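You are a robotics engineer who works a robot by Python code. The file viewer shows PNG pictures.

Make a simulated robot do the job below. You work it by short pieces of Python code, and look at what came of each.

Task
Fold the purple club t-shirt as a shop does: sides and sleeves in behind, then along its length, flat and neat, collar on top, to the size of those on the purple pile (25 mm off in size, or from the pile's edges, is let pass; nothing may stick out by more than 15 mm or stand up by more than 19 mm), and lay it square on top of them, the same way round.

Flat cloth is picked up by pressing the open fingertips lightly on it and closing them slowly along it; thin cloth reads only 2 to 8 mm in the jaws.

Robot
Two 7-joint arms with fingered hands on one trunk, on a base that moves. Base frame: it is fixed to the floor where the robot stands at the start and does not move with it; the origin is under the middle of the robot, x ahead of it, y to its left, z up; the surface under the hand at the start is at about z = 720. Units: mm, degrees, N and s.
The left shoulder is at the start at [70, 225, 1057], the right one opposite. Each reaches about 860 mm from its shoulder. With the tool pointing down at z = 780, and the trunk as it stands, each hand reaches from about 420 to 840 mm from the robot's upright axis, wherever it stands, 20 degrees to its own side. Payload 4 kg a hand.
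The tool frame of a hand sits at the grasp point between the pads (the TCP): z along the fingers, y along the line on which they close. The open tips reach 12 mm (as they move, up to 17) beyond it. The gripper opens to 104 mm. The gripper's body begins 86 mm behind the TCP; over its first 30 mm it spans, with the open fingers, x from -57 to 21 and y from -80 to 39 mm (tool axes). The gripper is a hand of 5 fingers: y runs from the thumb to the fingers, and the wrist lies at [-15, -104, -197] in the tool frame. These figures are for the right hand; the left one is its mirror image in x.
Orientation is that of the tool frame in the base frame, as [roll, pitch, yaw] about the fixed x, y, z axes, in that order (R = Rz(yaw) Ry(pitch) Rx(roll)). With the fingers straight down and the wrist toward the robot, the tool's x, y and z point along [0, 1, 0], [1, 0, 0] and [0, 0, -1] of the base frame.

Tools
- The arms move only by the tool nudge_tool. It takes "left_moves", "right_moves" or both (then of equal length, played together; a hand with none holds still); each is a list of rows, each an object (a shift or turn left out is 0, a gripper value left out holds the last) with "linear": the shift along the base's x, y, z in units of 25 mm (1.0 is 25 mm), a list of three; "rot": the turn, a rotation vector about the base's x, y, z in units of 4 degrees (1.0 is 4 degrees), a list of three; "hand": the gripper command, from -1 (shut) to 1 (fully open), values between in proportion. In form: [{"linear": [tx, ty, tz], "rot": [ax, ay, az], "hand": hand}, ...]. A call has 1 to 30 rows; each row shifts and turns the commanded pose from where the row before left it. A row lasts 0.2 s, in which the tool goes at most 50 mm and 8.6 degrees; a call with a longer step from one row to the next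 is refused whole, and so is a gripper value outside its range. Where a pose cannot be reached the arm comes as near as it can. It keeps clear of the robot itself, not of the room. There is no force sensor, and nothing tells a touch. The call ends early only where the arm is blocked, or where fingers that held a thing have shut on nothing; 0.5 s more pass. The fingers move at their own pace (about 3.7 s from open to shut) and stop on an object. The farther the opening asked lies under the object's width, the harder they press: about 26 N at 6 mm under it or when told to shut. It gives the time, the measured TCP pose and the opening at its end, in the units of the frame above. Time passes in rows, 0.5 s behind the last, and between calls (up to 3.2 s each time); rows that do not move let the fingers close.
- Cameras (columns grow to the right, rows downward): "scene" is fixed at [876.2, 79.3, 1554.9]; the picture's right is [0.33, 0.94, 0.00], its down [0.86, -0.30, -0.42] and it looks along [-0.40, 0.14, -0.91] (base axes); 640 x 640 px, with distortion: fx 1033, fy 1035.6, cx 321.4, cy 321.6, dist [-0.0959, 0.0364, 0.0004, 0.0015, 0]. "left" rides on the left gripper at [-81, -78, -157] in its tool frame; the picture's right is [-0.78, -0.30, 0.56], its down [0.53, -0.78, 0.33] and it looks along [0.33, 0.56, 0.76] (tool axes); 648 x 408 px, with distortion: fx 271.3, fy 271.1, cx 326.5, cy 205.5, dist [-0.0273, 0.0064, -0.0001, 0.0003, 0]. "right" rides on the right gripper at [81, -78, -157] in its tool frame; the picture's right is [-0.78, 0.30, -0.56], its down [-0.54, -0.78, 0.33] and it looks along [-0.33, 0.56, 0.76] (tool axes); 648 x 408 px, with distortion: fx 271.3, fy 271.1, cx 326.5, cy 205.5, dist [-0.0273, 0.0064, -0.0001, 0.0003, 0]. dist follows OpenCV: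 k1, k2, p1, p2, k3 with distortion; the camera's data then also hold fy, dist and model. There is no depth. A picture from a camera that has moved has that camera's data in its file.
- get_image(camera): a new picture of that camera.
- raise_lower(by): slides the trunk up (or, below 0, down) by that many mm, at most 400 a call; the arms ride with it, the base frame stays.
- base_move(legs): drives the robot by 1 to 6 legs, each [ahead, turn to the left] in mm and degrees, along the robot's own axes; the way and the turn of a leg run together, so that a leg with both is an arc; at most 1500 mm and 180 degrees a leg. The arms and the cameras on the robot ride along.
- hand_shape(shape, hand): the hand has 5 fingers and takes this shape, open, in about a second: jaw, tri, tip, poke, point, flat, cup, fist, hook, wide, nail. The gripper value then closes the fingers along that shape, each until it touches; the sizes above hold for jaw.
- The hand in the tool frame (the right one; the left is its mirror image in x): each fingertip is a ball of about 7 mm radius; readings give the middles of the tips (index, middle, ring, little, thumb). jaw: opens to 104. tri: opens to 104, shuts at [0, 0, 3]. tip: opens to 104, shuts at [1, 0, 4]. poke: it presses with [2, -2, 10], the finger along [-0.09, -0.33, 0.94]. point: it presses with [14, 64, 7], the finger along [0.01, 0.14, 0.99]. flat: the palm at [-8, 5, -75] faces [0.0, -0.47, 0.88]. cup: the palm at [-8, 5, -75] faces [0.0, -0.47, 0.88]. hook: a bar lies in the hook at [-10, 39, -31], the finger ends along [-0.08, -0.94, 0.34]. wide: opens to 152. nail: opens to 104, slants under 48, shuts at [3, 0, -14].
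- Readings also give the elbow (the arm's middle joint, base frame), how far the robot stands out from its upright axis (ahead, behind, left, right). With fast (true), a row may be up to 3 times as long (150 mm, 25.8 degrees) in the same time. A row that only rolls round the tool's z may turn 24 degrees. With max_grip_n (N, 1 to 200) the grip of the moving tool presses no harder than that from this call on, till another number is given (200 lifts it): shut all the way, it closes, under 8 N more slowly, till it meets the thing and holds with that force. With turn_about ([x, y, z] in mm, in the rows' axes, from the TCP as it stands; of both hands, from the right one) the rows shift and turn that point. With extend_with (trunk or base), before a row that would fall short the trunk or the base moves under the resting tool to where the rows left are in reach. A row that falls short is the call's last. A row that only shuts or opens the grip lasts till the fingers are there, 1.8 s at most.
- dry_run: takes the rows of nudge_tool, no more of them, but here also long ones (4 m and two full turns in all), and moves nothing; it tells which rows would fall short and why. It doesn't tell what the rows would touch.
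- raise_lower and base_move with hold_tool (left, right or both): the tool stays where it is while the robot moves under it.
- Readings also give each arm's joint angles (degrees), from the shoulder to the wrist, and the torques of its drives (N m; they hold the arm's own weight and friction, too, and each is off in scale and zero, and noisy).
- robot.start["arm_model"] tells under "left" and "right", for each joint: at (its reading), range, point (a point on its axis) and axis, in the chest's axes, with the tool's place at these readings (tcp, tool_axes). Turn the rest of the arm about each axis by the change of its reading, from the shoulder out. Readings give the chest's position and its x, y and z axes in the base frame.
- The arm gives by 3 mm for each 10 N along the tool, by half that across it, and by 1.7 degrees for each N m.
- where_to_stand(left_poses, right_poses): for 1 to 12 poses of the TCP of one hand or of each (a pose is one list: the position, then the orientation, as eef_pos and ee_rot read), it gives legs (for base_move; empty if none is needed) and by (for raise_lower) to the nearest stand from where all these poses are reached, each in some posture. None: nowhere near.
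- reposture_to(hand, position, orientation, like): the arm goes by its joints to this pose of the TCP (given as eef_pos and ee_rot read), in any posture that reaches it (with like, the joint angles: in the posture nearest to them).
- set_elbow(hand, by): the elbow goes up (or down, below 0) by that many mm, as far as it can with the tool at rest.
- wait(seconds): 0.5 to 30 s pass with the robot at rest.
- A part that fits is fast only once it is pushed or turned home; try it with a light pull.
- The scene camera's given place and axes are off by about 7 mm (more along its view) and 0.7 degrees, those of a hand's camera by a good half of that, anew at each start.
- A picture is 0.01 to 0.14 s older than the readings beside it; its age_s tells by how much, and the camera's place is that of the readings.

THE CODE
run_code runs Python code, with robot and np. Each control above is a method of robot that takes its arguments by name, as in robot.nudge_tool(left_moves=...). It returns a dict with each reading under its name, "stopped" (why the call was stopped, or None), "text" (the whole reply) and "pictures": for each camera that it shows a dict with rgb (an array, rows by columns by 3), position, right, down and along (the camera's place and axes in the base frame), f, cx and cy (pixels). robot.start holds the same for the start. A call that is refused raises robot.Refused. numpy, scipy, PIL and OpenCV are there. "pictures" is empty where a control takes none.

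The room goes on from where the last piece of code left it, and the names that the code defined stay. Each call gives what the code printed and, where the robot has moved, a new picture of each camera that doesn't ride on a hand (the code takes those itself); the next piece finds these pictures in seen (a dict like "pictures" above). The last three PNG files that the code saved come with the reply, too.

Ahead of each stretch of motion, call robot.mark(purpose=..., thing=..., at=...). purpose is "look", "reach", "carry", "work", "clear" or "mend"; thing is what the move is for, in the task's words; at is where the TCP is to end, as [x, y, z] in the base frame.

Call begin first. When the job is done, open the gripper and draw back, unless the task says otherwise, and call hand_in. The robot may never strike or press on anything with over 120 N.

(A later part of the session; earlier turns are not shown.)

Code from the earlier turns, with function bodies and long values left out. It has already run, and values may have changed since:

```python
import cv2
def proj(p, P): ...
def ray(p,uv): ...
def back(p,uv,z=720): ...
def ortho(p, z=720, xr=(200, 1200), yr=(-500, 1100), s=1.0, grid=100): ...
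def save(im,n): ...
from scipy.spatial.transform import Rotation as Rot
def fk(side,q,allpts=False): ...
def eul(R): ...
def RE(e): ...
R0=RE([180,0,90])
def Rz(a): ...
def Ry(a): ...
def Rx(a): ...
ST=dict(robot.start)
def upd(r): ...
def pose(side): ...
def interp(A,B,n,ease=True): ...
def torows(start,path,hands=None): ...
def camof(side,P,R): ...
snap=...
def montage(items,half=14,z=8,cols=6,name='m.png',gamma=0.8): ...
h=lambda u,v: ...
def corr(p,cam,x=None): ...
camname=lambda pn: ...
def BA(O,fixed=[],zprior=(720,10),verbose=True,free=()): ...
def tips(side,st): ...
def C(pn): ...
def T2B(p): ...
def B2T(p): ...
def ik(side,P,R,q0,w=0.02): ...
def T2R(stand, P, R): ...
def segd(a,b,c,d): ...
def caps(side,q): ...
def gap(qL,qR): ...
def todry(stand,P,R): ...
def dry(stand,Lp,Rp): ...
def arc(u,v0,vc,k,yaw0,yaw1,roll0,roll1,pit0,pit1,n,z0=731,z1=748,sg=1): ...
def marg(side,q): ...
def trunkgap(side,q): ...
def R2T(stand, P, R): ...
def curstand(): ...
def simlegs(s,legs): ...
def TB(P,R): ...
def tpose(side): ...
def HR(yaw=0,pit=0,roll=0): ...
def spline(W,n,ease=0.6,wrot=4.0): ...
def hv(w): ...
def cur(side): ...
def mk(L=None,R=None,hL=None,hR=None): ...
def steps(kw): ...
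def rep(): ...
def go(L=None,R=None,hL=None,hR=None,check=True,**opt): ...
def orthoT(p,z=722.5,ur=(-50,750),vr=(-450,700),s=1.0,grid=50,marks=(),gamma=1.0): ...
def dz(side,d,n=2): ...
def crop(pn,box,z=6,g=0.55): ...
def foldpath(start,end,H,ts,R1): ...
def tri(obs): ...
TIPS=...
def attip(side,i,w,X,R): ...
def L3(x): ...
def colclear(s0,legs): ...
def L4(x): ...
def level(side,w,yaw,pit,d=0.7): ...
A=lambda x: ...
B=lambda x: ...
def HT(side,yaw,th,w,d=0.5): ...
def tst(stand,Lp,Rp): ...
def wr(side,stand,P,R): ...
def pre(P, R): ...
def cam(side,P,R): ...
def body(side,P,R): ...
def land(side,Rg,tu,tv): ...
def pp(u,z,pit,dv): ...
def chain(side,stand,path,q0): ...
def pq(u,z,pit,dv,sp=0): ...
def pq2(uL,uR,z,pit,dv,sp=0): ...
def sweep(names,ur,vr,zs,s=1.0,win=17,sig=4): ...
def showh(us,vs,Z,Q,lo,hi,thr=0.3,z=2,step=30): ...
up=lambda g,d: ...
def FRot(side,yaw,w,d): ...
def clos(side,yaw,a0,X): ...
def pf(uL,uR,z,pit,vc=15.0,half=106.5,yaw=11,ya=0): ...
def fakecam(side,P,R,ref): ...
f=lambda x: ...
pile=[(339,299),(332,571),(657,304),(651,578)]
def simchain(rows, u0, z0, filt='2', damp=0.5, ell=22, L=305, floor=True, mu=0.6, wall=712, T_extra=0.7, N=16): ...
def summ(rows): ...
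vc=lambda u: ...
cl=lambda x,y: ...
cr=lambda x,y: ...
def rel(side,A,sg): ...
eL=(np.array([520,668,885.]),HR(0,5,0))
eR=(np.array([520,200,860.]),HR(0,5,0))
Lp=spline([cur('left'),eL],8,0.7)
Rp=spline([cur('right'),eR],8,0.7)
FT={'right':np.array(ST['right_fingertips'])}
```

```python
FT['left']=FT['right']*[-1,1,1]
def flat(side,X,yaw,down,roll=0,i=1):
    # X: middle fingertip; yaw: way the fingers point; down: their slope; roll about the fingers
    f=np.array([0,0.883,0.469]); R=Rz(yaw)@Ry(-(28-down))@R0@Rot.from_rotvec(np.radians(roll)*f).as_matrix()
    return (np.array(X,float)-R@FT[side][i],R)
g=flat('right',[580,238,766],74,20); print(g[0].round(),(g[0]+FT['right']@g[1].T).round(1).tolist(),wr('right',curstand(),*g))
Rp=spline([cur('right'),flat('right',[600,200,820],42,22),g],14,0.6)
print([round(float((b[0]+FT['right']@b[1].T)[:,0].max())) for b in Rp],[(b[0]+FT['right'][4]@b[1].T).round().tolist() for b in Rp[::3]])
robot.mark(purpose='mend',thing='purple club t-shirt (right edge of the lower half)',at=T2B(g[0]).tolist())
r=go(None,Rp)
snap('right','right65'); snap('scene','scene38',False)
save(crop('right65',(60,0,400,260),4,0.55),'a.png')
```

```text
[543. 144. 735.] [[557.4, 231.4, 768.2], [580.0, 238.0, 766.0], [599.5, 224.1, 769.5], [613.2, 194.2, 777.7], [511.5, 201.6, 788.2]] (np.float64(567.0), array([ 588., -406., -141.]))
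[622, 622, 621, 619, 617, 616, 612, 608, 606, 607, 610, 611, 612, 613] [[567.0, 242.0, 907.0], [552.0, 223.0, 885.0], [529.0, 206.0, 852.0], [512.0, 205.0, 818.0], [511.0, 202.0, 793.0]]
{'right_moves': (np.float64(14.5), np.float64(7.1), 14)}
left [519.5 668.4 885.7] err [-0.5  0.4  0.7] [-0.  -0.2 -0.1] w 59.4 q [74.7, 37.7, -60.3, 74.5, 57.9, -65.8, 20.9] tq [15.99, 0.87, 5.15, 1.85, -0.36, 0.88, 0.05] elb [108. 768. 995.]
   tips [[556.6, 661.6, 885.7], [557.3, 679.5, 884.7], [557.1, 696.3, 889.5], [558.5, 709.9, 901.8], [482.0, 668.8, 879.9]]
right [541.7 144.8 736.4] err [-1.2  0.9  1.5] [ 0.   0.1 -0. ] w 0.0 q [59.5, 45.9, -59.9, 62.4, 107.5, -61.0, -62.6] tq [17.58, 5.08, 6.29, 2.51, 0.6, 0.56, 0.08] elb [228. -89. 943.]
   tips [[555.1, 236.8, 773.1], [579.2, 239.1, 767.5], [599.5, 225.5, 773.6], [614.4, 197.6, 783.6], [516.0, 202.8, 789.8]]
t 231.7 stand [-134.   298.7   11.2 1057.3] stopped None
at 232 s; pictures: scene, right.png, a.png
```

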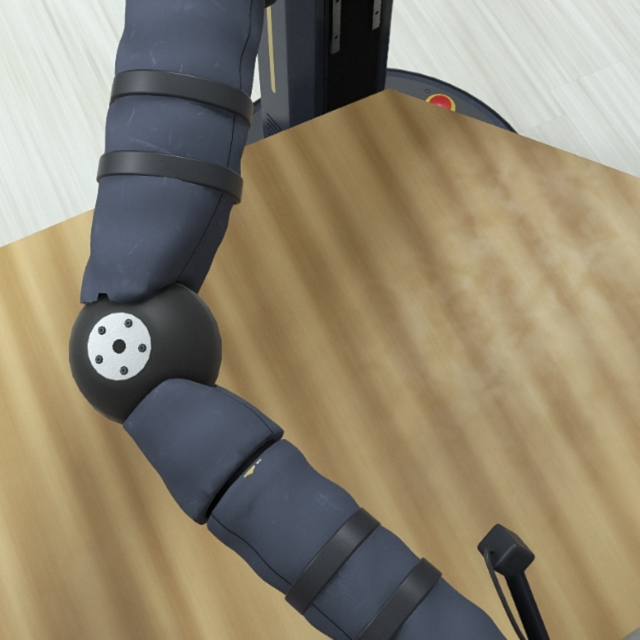

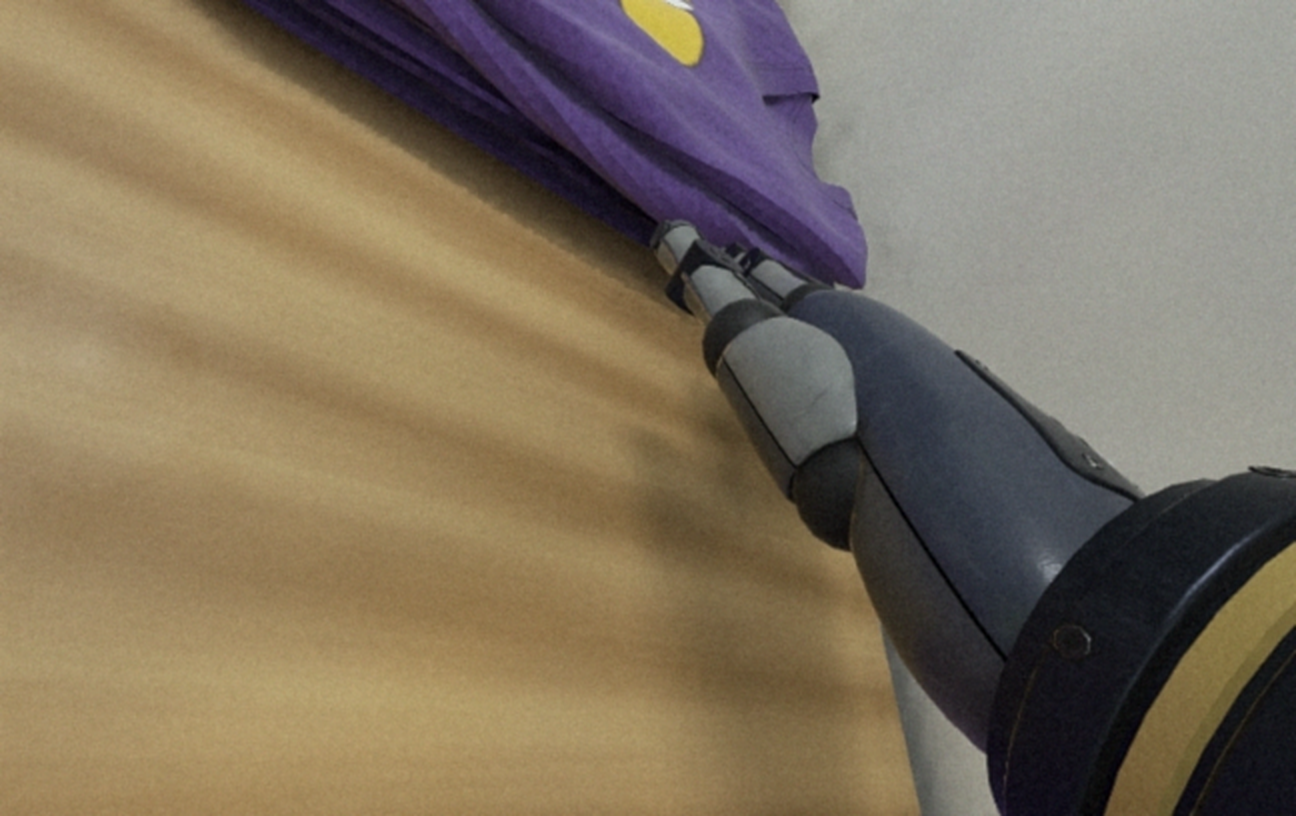

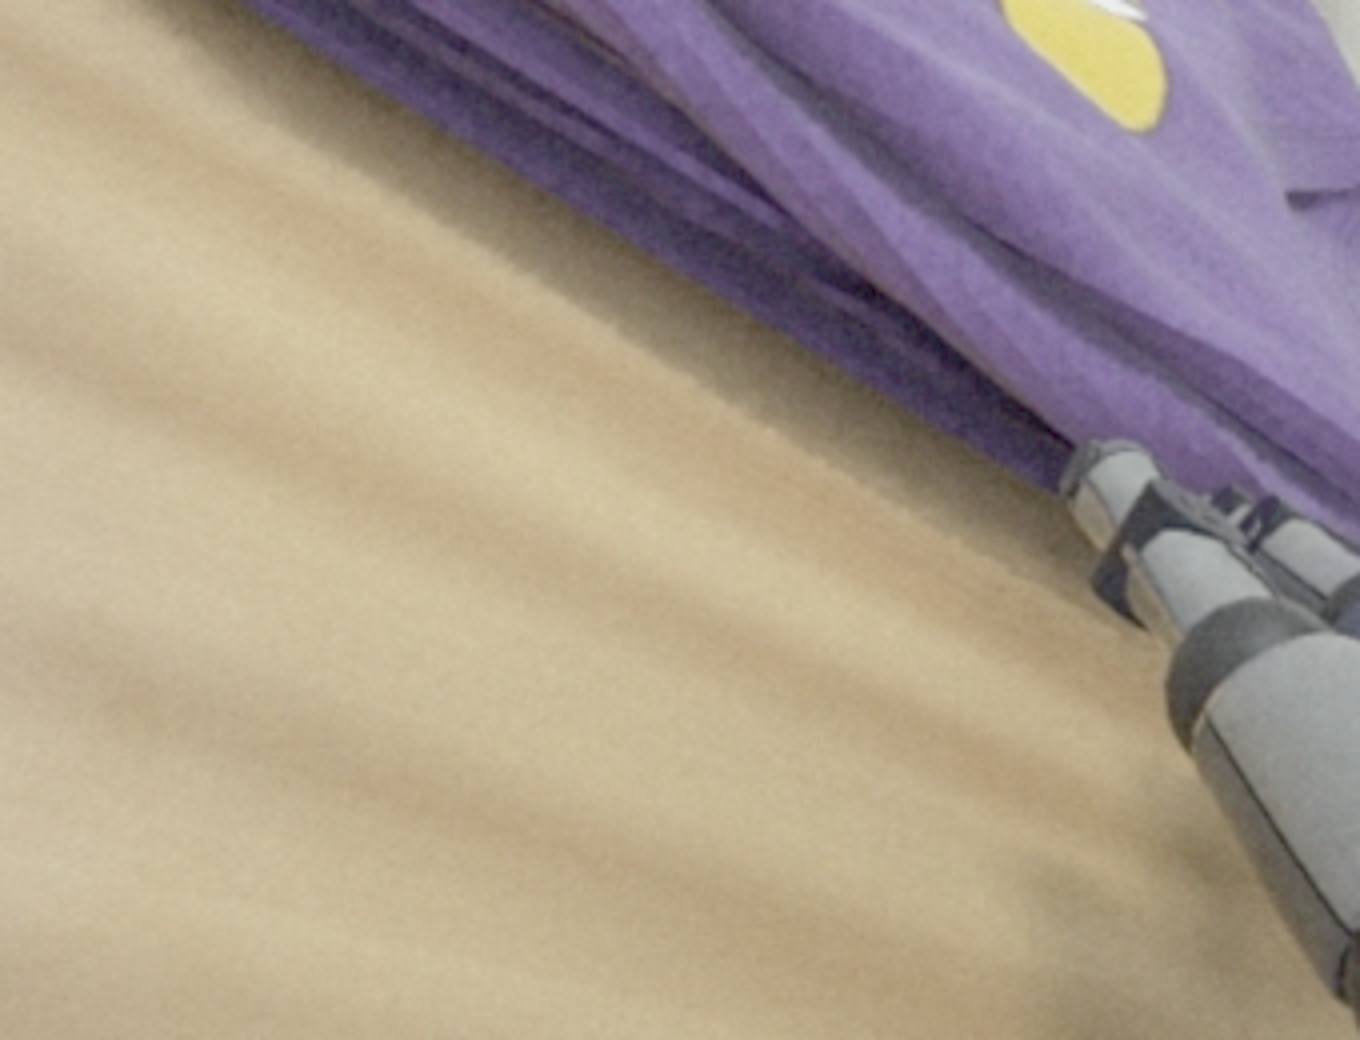

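```python
def orthoV(p,v,ur,zr,s=4,gamma=0.55,grid=10,flip=False):
    us=np.arange(ur[0],ur[1],1/s); zs=np.arange(zr[1],zr[0],-1/s)
    if flip: us=us[::-1]
    Zz,U=np.meshgrid(zs,us,indexing='ij'); V=v(U) if callable(v) else np.full_like(U,v)
    uv=proj(p,T2B(np.stack([U,V,Zz],-1))).astype(np.float32)
    im=cv2.remap(p['rgb'],uv[...,0],uv[...,1],cv2.INTER_CUBIC); im=np.ascontiguousarray((255*(im/255.)**gamma).astype(np.uint8)); ov=im.copy()
    for z in range(zr[0],zr[1],grid):
        r=int((zr[1]-z)*s); cv2.line(ov,(0,r),(im.shape[1],r),(255,255,255),1)
        for a in(im,ov): cv2.putText(a,str(z),(2,r-2),0,0.45,(255,255,0),1)
    for u in range(ur[0],ur[1],20):
        c=int(np.argmin(np.abs(us-u))); cv2.line(ov,(c,0),(c,im.shape[0]),(255,255,255),1)
        for a in(im,ov): cv2.putText(a,str(u),(c+2,12),0,0.45,(255,255,0),1)
    return cv2.addWeighted(im,0.8,ov,0.2,0)
print(B2T(C('right65')['position']).round())
vh=lambda U:np.interp(U,[340,400,450,520,575,605],[302,291,284,276,275,268])
vt=lambda U:np.interp(U,[340,400,450,520,600,660],[304,302,296,290,287,285])
save(np.vstack([orthoV(C('right65'),vh,(380,700),(710,810)),orthoV(C('right65'),vt,(380,700),(710,810)),orthoV(C('right65'),303,(380,700),(710,810))]),'a.png')
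print(ST['right_fingertips'])
```

```text
[438.  67. 881.]
[[12.6, 96.4, -23.5], [-10.0, 104.4, -16.8], [-33.2, 97.8, -23.9], [-55.2, 76.8, -37.0], [40.8, 55.6, -46.0]]
at 232 s; pictures: a.png
```

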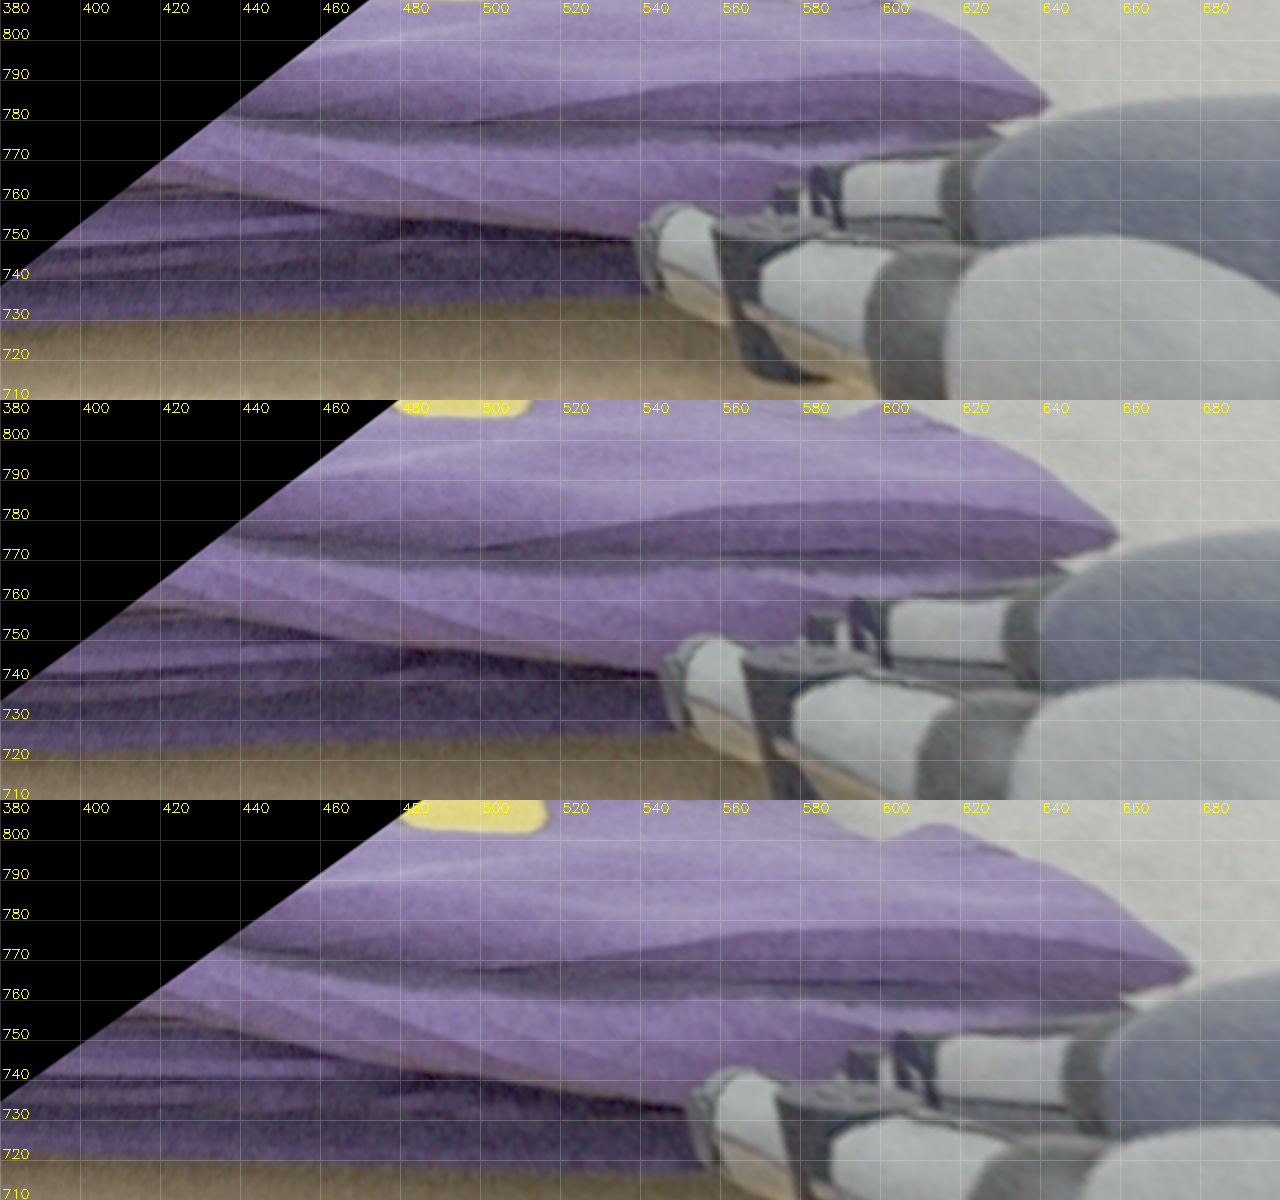

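```python
FT['right']=np.array(ST['right_fingertips']); FT['left']=FT['right']*[-1,1,1]
def tuck(u,pts,yaw=82,down=11): return [flat('right',[u,v,z],yaw,down) for v,z in pts]
W_=tuck(588,[(254,752),(268,753),(284,758),(298,764),(313,767.5)])
Rp=spline([cur('right'),W_[0]],5,0.6)+spline(W_,12,0.4)
print((Rp[4][0]+FT['right']@Rp[4][1].T).round(1).tolist())
robot.mark(purpose='mend',thing='purple club t-shirt (right edge of the lower half)',at=T2B(Rp[-1][0]).tolist())
r=go(None,Rp)
snap('right','right66'); snap('left','left64')
save(crop('right66',(160,0,500,260),4,0.55),'a.png')
```

```text
[[564.3, 247.6, 756.1], [588.0, 254.0, 752.0], [609.8, 242.5, 756.9], [628.3, 215.7, 763.2], [530.0, 206.4, 765.7]]
{'right_moves': (np.float64(10.8), np.float64(3.2), 17)}
left [519.5 668.4 885.7] err [-0.5  0.4  0.7] [-0.  -0.2 -0. ] w 59.4 q [74.7, 37.7, -60.3, 74.5, 57.9, -65.8, 20.9] tq [15.93, 1.32, 5.11, 1.83, -0.4, 0.87, 0.06] elb [108. 768. 995.]
   tips [[556.6, 661.7, 885.7], [557.3, 679.6, 884.7], [557.1, 696.4, 889.5], [558.4, 710.0, 901.8], [482.0, 668.8, 879.9]]
right [564.1 220.5 721.8] err [-0.7  0.1  0.9] [-0.1  0.  -0. ] w 0.0 q [60.3, 31.2, -54.6, 43.6, 112.5, -66.0, -79.5] tq [19.98, 2.46, 5.03, 3.24, 0.84, 0.2, -0.04] elb [258. -13. 923.]
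   tips [[563.6, 306.9, 772.3], [588.2, 315.7, 781.6], [609.1, 301.7, 773.1], [627.6, 274.9, 779.5], [529.3, 265.7, 782.0]]
t 235.5 stand [-134.   298.7   11.2 1057.3] stopped None
at 236 s; pictures: scene, right.png, left.png, a.png
```

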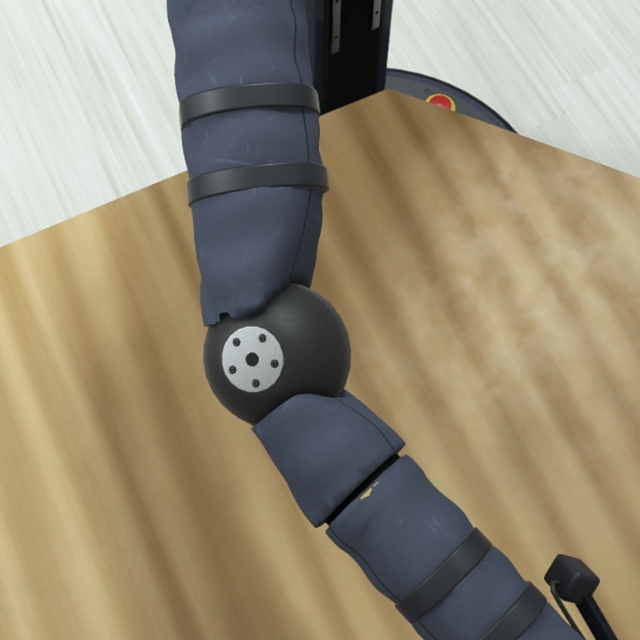

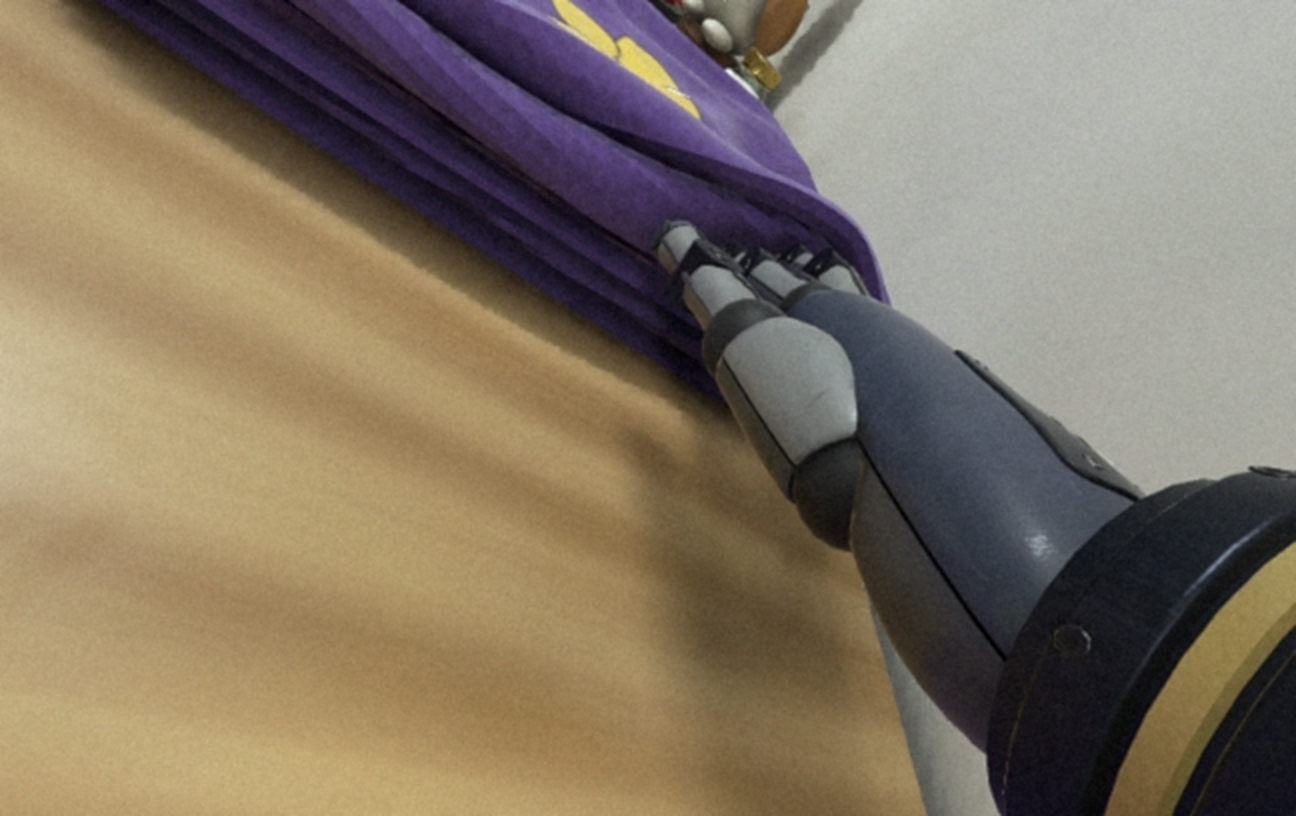

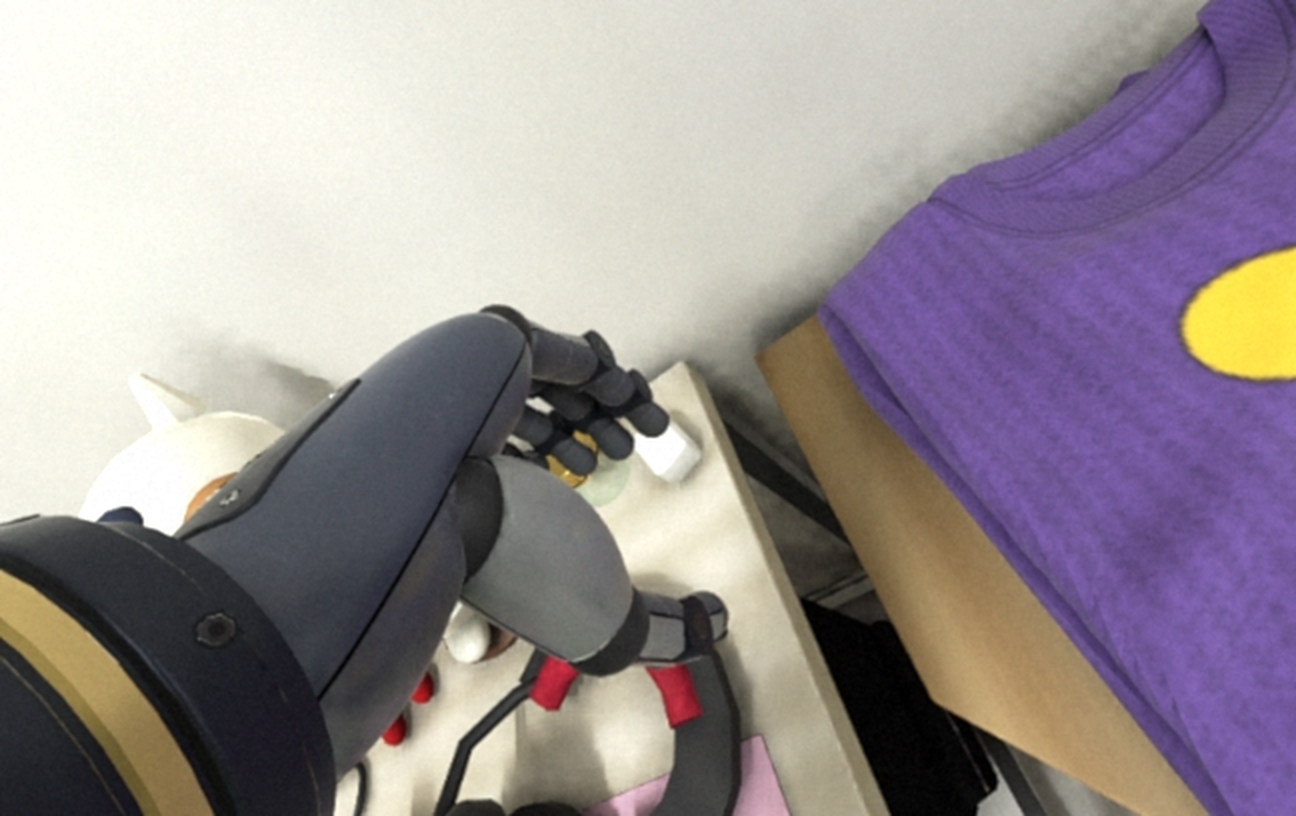

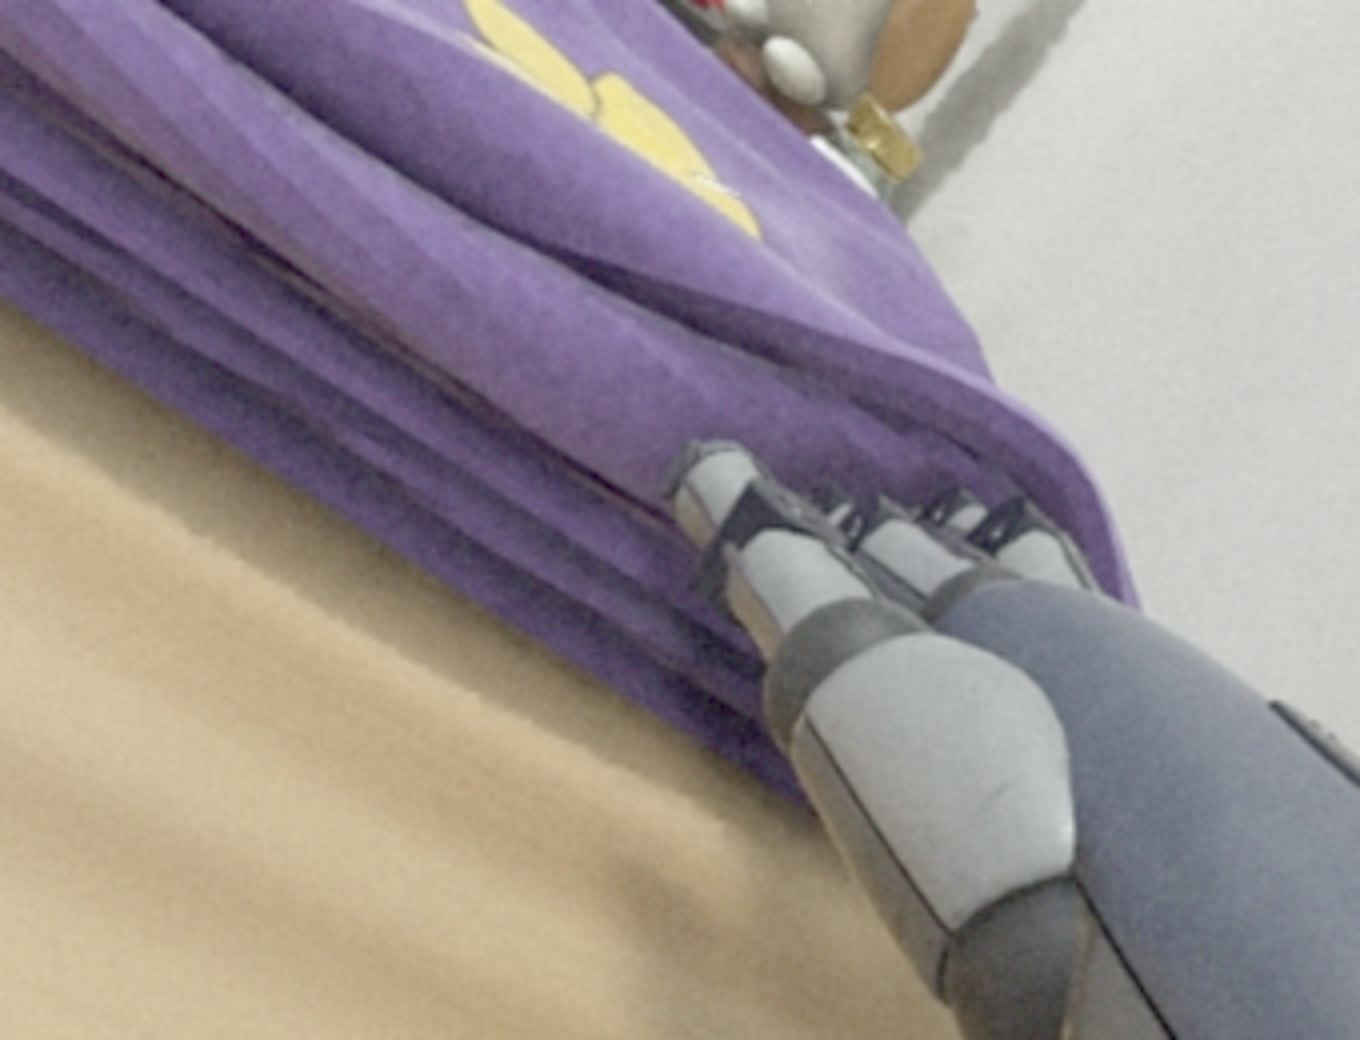

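```python
P,R=cur('right')
Rp=spline([(P,R),(P+[0,-22,6],R),flat('right',[570,245,772],78,15)],9,0.6)
r=go(None,Rp)
snap('right','right67'); snap('left','left65')
save(crop('right67',(100,0,440,260),4,0.55),'a.png')
save(np.vstack([orthoV(C('right67'),290,(380,700),(710,820)),orthoV(C('right67'),303,(380,700),(710,820))]),'b.png')
```

```text
{'right_moves': (np.float64(11.1), np.float64(1.2), 9)}
left [519.4 668.2 885.9] err [-0.6  0.2  0.9] [-0.  -0.2 -0.1] w 59.4 q [74.7, 37.7, -60.3, 74.5, 57.9, -65.8, 20.9] tq [15.72, 1.61, 5.23, 2.15, -0.41, 0.86, 0.12] elb [108. 768. 995.]
   tips [[556.6, 661.4, 885.9], [557.3, 679.3, 884.9], [557.1, 696.1, 889.7], [558.4, 709.7, 902.0], [482.0, 668.6, 880.1]]
right [538.6 151.3 733. ] err [-1.2  0.   0.9] [-0.1 -0.1 -0. ] w 0.0 q [57.0, 44.6, -56.3, 59.5, 112.4, -63.1, -71.2] tq [17.79, 4.15, 6.3, 2.68, 0.78, 0.32, -0.03] elb [227. -84. 932.]
   tips [[544.7, 240.7, 777.4], [569.1, 246.1, 775.6], [589.8, 232.4, 778.2], [606.4, 204.9, 786.3], [507.8, 202.8, 790.2]]
t 238.3 stand [-134.   298.7   11.2 1057. ] stopped None
at 238 s; pictures: scene, left.png, a.png, b.png
```

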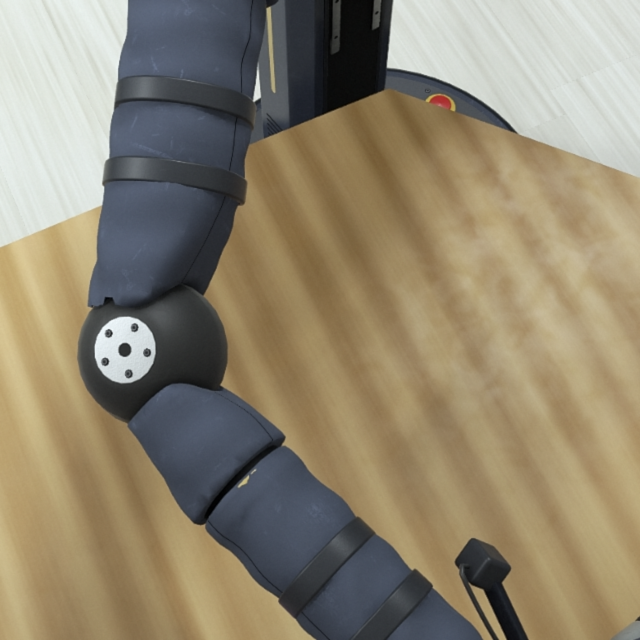

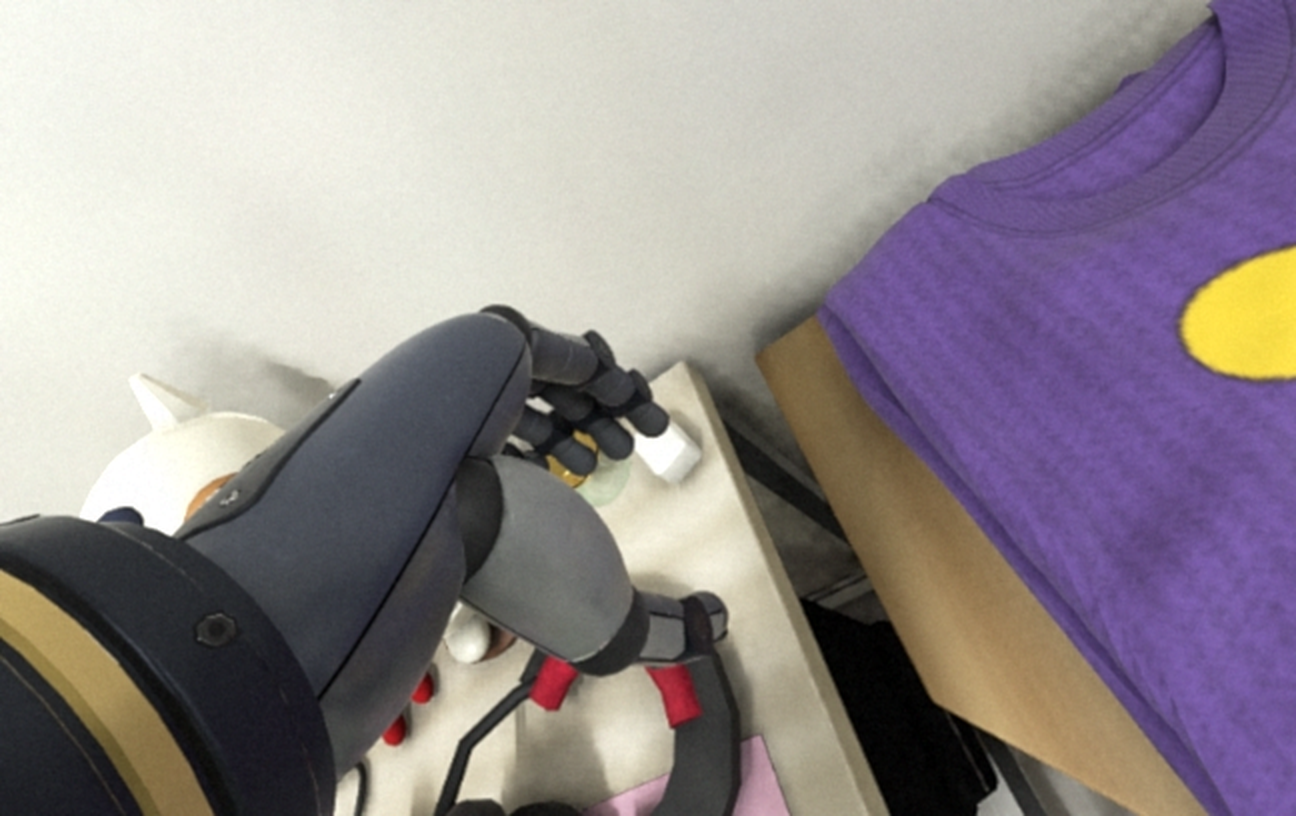

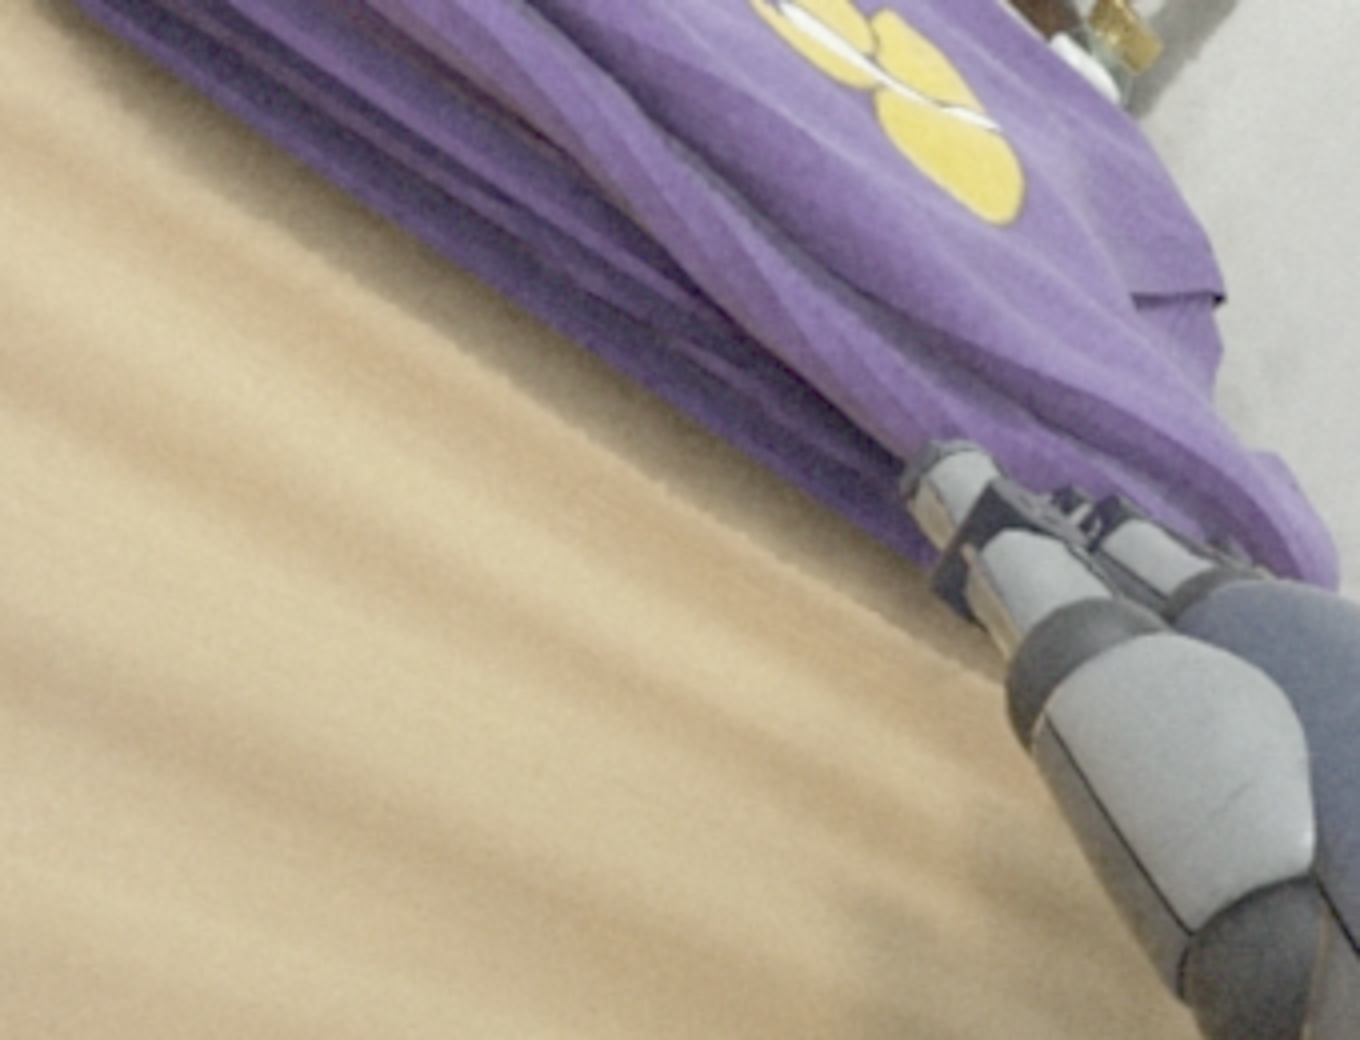

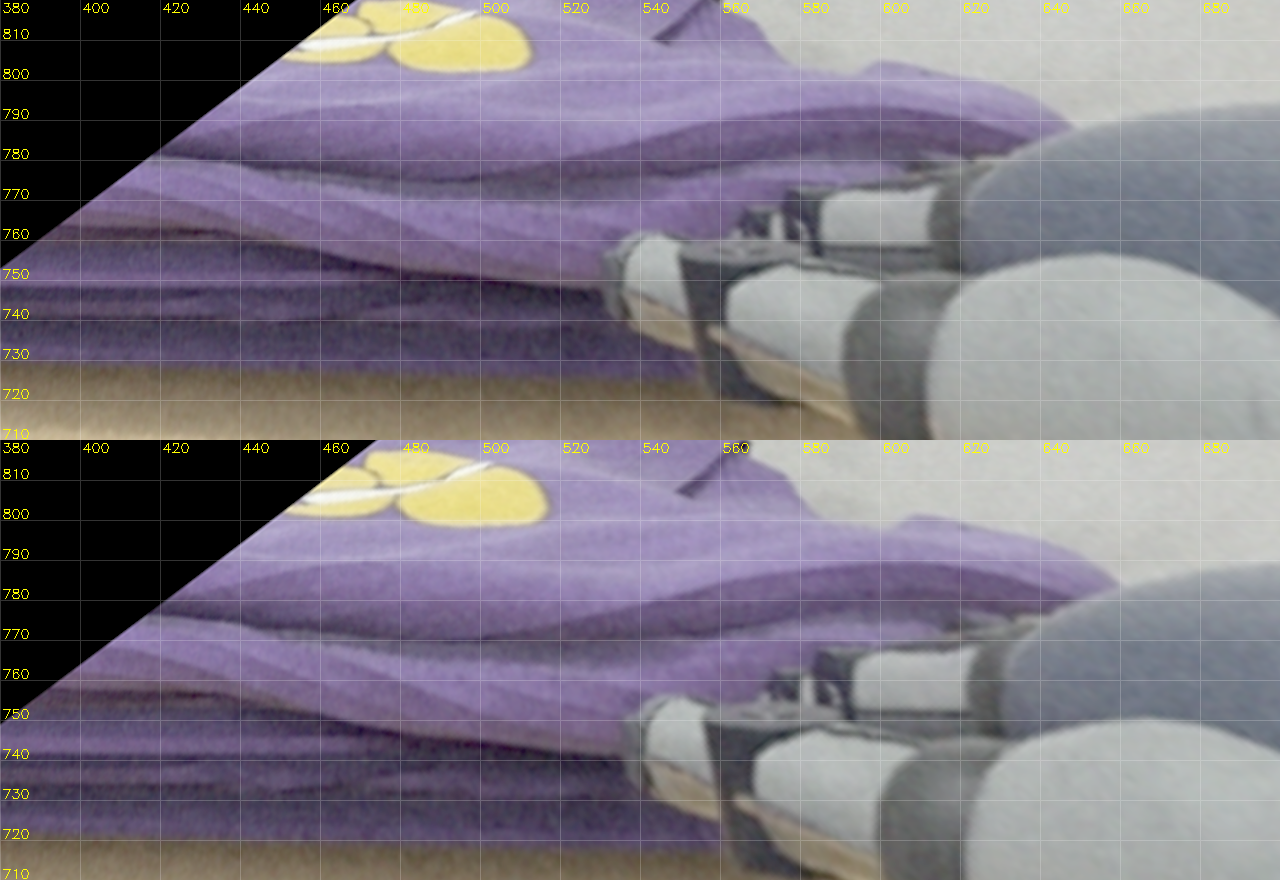

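```python
eL=(np.array([520,385,890.]),HR(0,8,0))
robot.mark(purpose='look',thing='purple club t-shirt (right edge)',at=T2B(eL[0]).tolist())
r=go(spline([cur('left'),eL],11,0.7),None)
snap('left','left66'); print(B2T(C('left66')['position']).round())
save(np.hstack([orthoT(C('left66'),768,(380,700),(230,400),3,gamma=0.55,grid=10,marks=pile),orthoT(C('right63'),768,(380,700),(230,400),3,gamma=0.55,grid=10,marks=pile)]),'a.png')
```

```text
{'left_moves': (np.float64(35.9), np.float64(0.4), 11)}
left [519.5 384.9 890.5] err [-0.5 -0.1  0.5] [-0.   0.2  0.1] w 59.4 q [77.4, 9.4, -68.8, 78.8, 38.1, -77.8, 52.4] tq [15.59, -1.61, 4.71, 1.4, -0.79, 0.66, 0.05] elb [195. 629. 993.]
   tips [[556.6, 378.3, 892.2], [557.3, 396.2, 891.2], [556.9, 413.0, 896.0], [557.6, 426.6, 908.3], [482.4, 385.2, 883.0]]
right [539.1 151.8 733.1] err [-0.8  0.6  1. ] [-0.  -0.1  0.1] w 0.0 q [57.0, 44.5, -56.3, 59.2, 112.4, -63.1, -71.4] tq [17.3, 4.42, 5.78, 2.34, 0.81, 0.3, 0.01] elb [227. -83. 932.]
   tips [[545.0, 241.2, 777.7], [569.4, 246.6, 775.9], [590.1, 232.9, 778.4], [606.8, 205.5, 786.5], [508.1, 203.2, 790.4]]
t 241.0 stand [-134.   298.7   11.2 1057.6] stopped None
[ 420.  306. 1037.]
at 241 s; pictures: scene, left.png, a.png
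```

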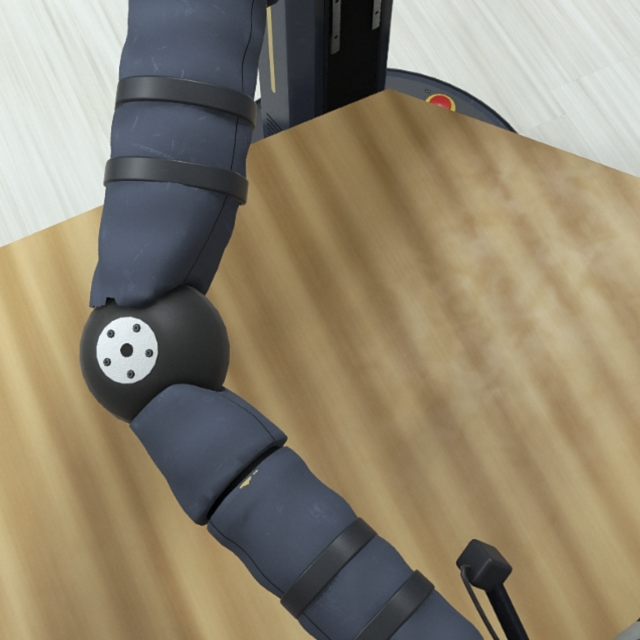

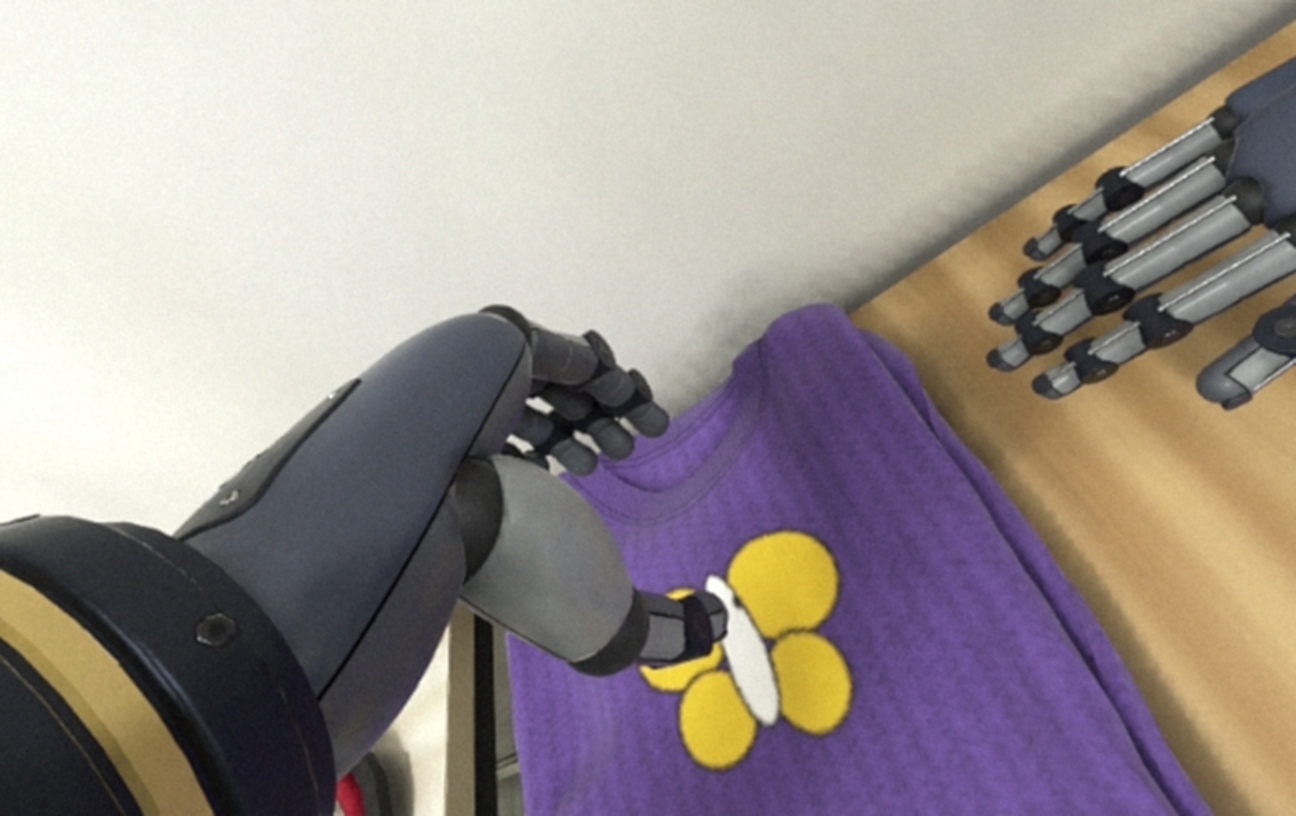

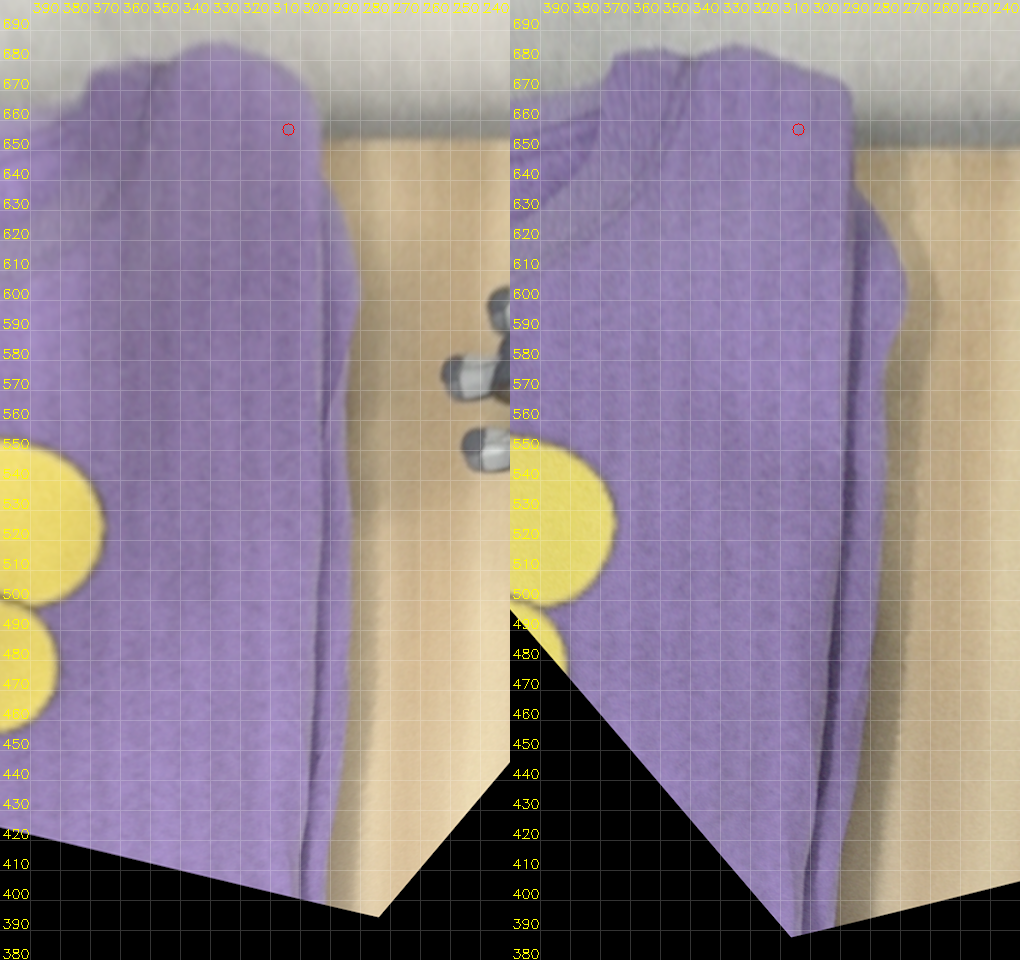

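```python
Rpin=level('left',60,0,0,0.0) if False else FRot('left',0,60,0.0)[0]
pin=attip('left',0,60,[612,422,772.5],Rpin); print((pin[0]+TIPS['left'](60)@Rpin.T).round(1).tolist())
Lp=spline([cur('left'),(pin[0]+[-6,-3,45],Rpin),pin],10,0.8)
Rp=spline([cur('right'),flat('right',[586,262,788],82,13),flat('right',[588,279,783],83,12)],10,0.6)
robot.mark(purpose='mend',thing='purple club t-shirt (right flap of the lower half)',at=T2B(flat('right',[588,350,762],83,12)[0]).tolist())
r=go(Lp,Rp)
snap('left','left67'); snap('right','right68')
```

```text
[[612.0, 422.0, 772.5], [612.0, 438.9, 772.6], [611.9, 455.1, 776.3], [613.8, 470.6, 789.5], [537.0, 427.8, 772.5]]
{'left_moves': (np.float64(19.5), np.float64(1.5), 10), 'right_moves': (np.float64(6.3), np.float64(1.0), 10)}
left [574.3 427.6 778.8] err [-0.7 -0.2  2.8] [ 0.1  0.1 -0.1] w 59.5 q [72.0, 3.3, -68.5, 51.4, 41.6, -62.5, 37.0] tq [15.71, -2.02, 2.69, 2.15, -0.35, 0.37, 0.02] elb [196. 594. 963.]
   tips [[611.3, 420.8, 775.8], [611.9, 438.7, 774.9], [612.1, 455.5, 779.7], [614.4, 469.1, 791.9], [536.7, 428.9, 775.7]]
right [565.4 185.1 739.4] err [-1.  -0.1  1.3] [0.1 0.2 0.1] w 0.0 q [62.1, 34.0, -54.6, 42.4, 113.5, -70.6, -81.1] tq [19.73, 2.69, 4.78, 2.88, 0.98, 0.11, 0.07] elb [259. -27. 936.]
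   tips [[563.5, 272.1, 788.8], [587.3, 279.7, 787.4], [609.1, 267.8, 789.4], [628.1, 241.5, 796.1], [530.1, 230.4, 799.2]]
t 243.6 stand [-134.   298.7   11.2 1057.7] stopped None
at 244 s; pictures: scene, left.png, right.png
```

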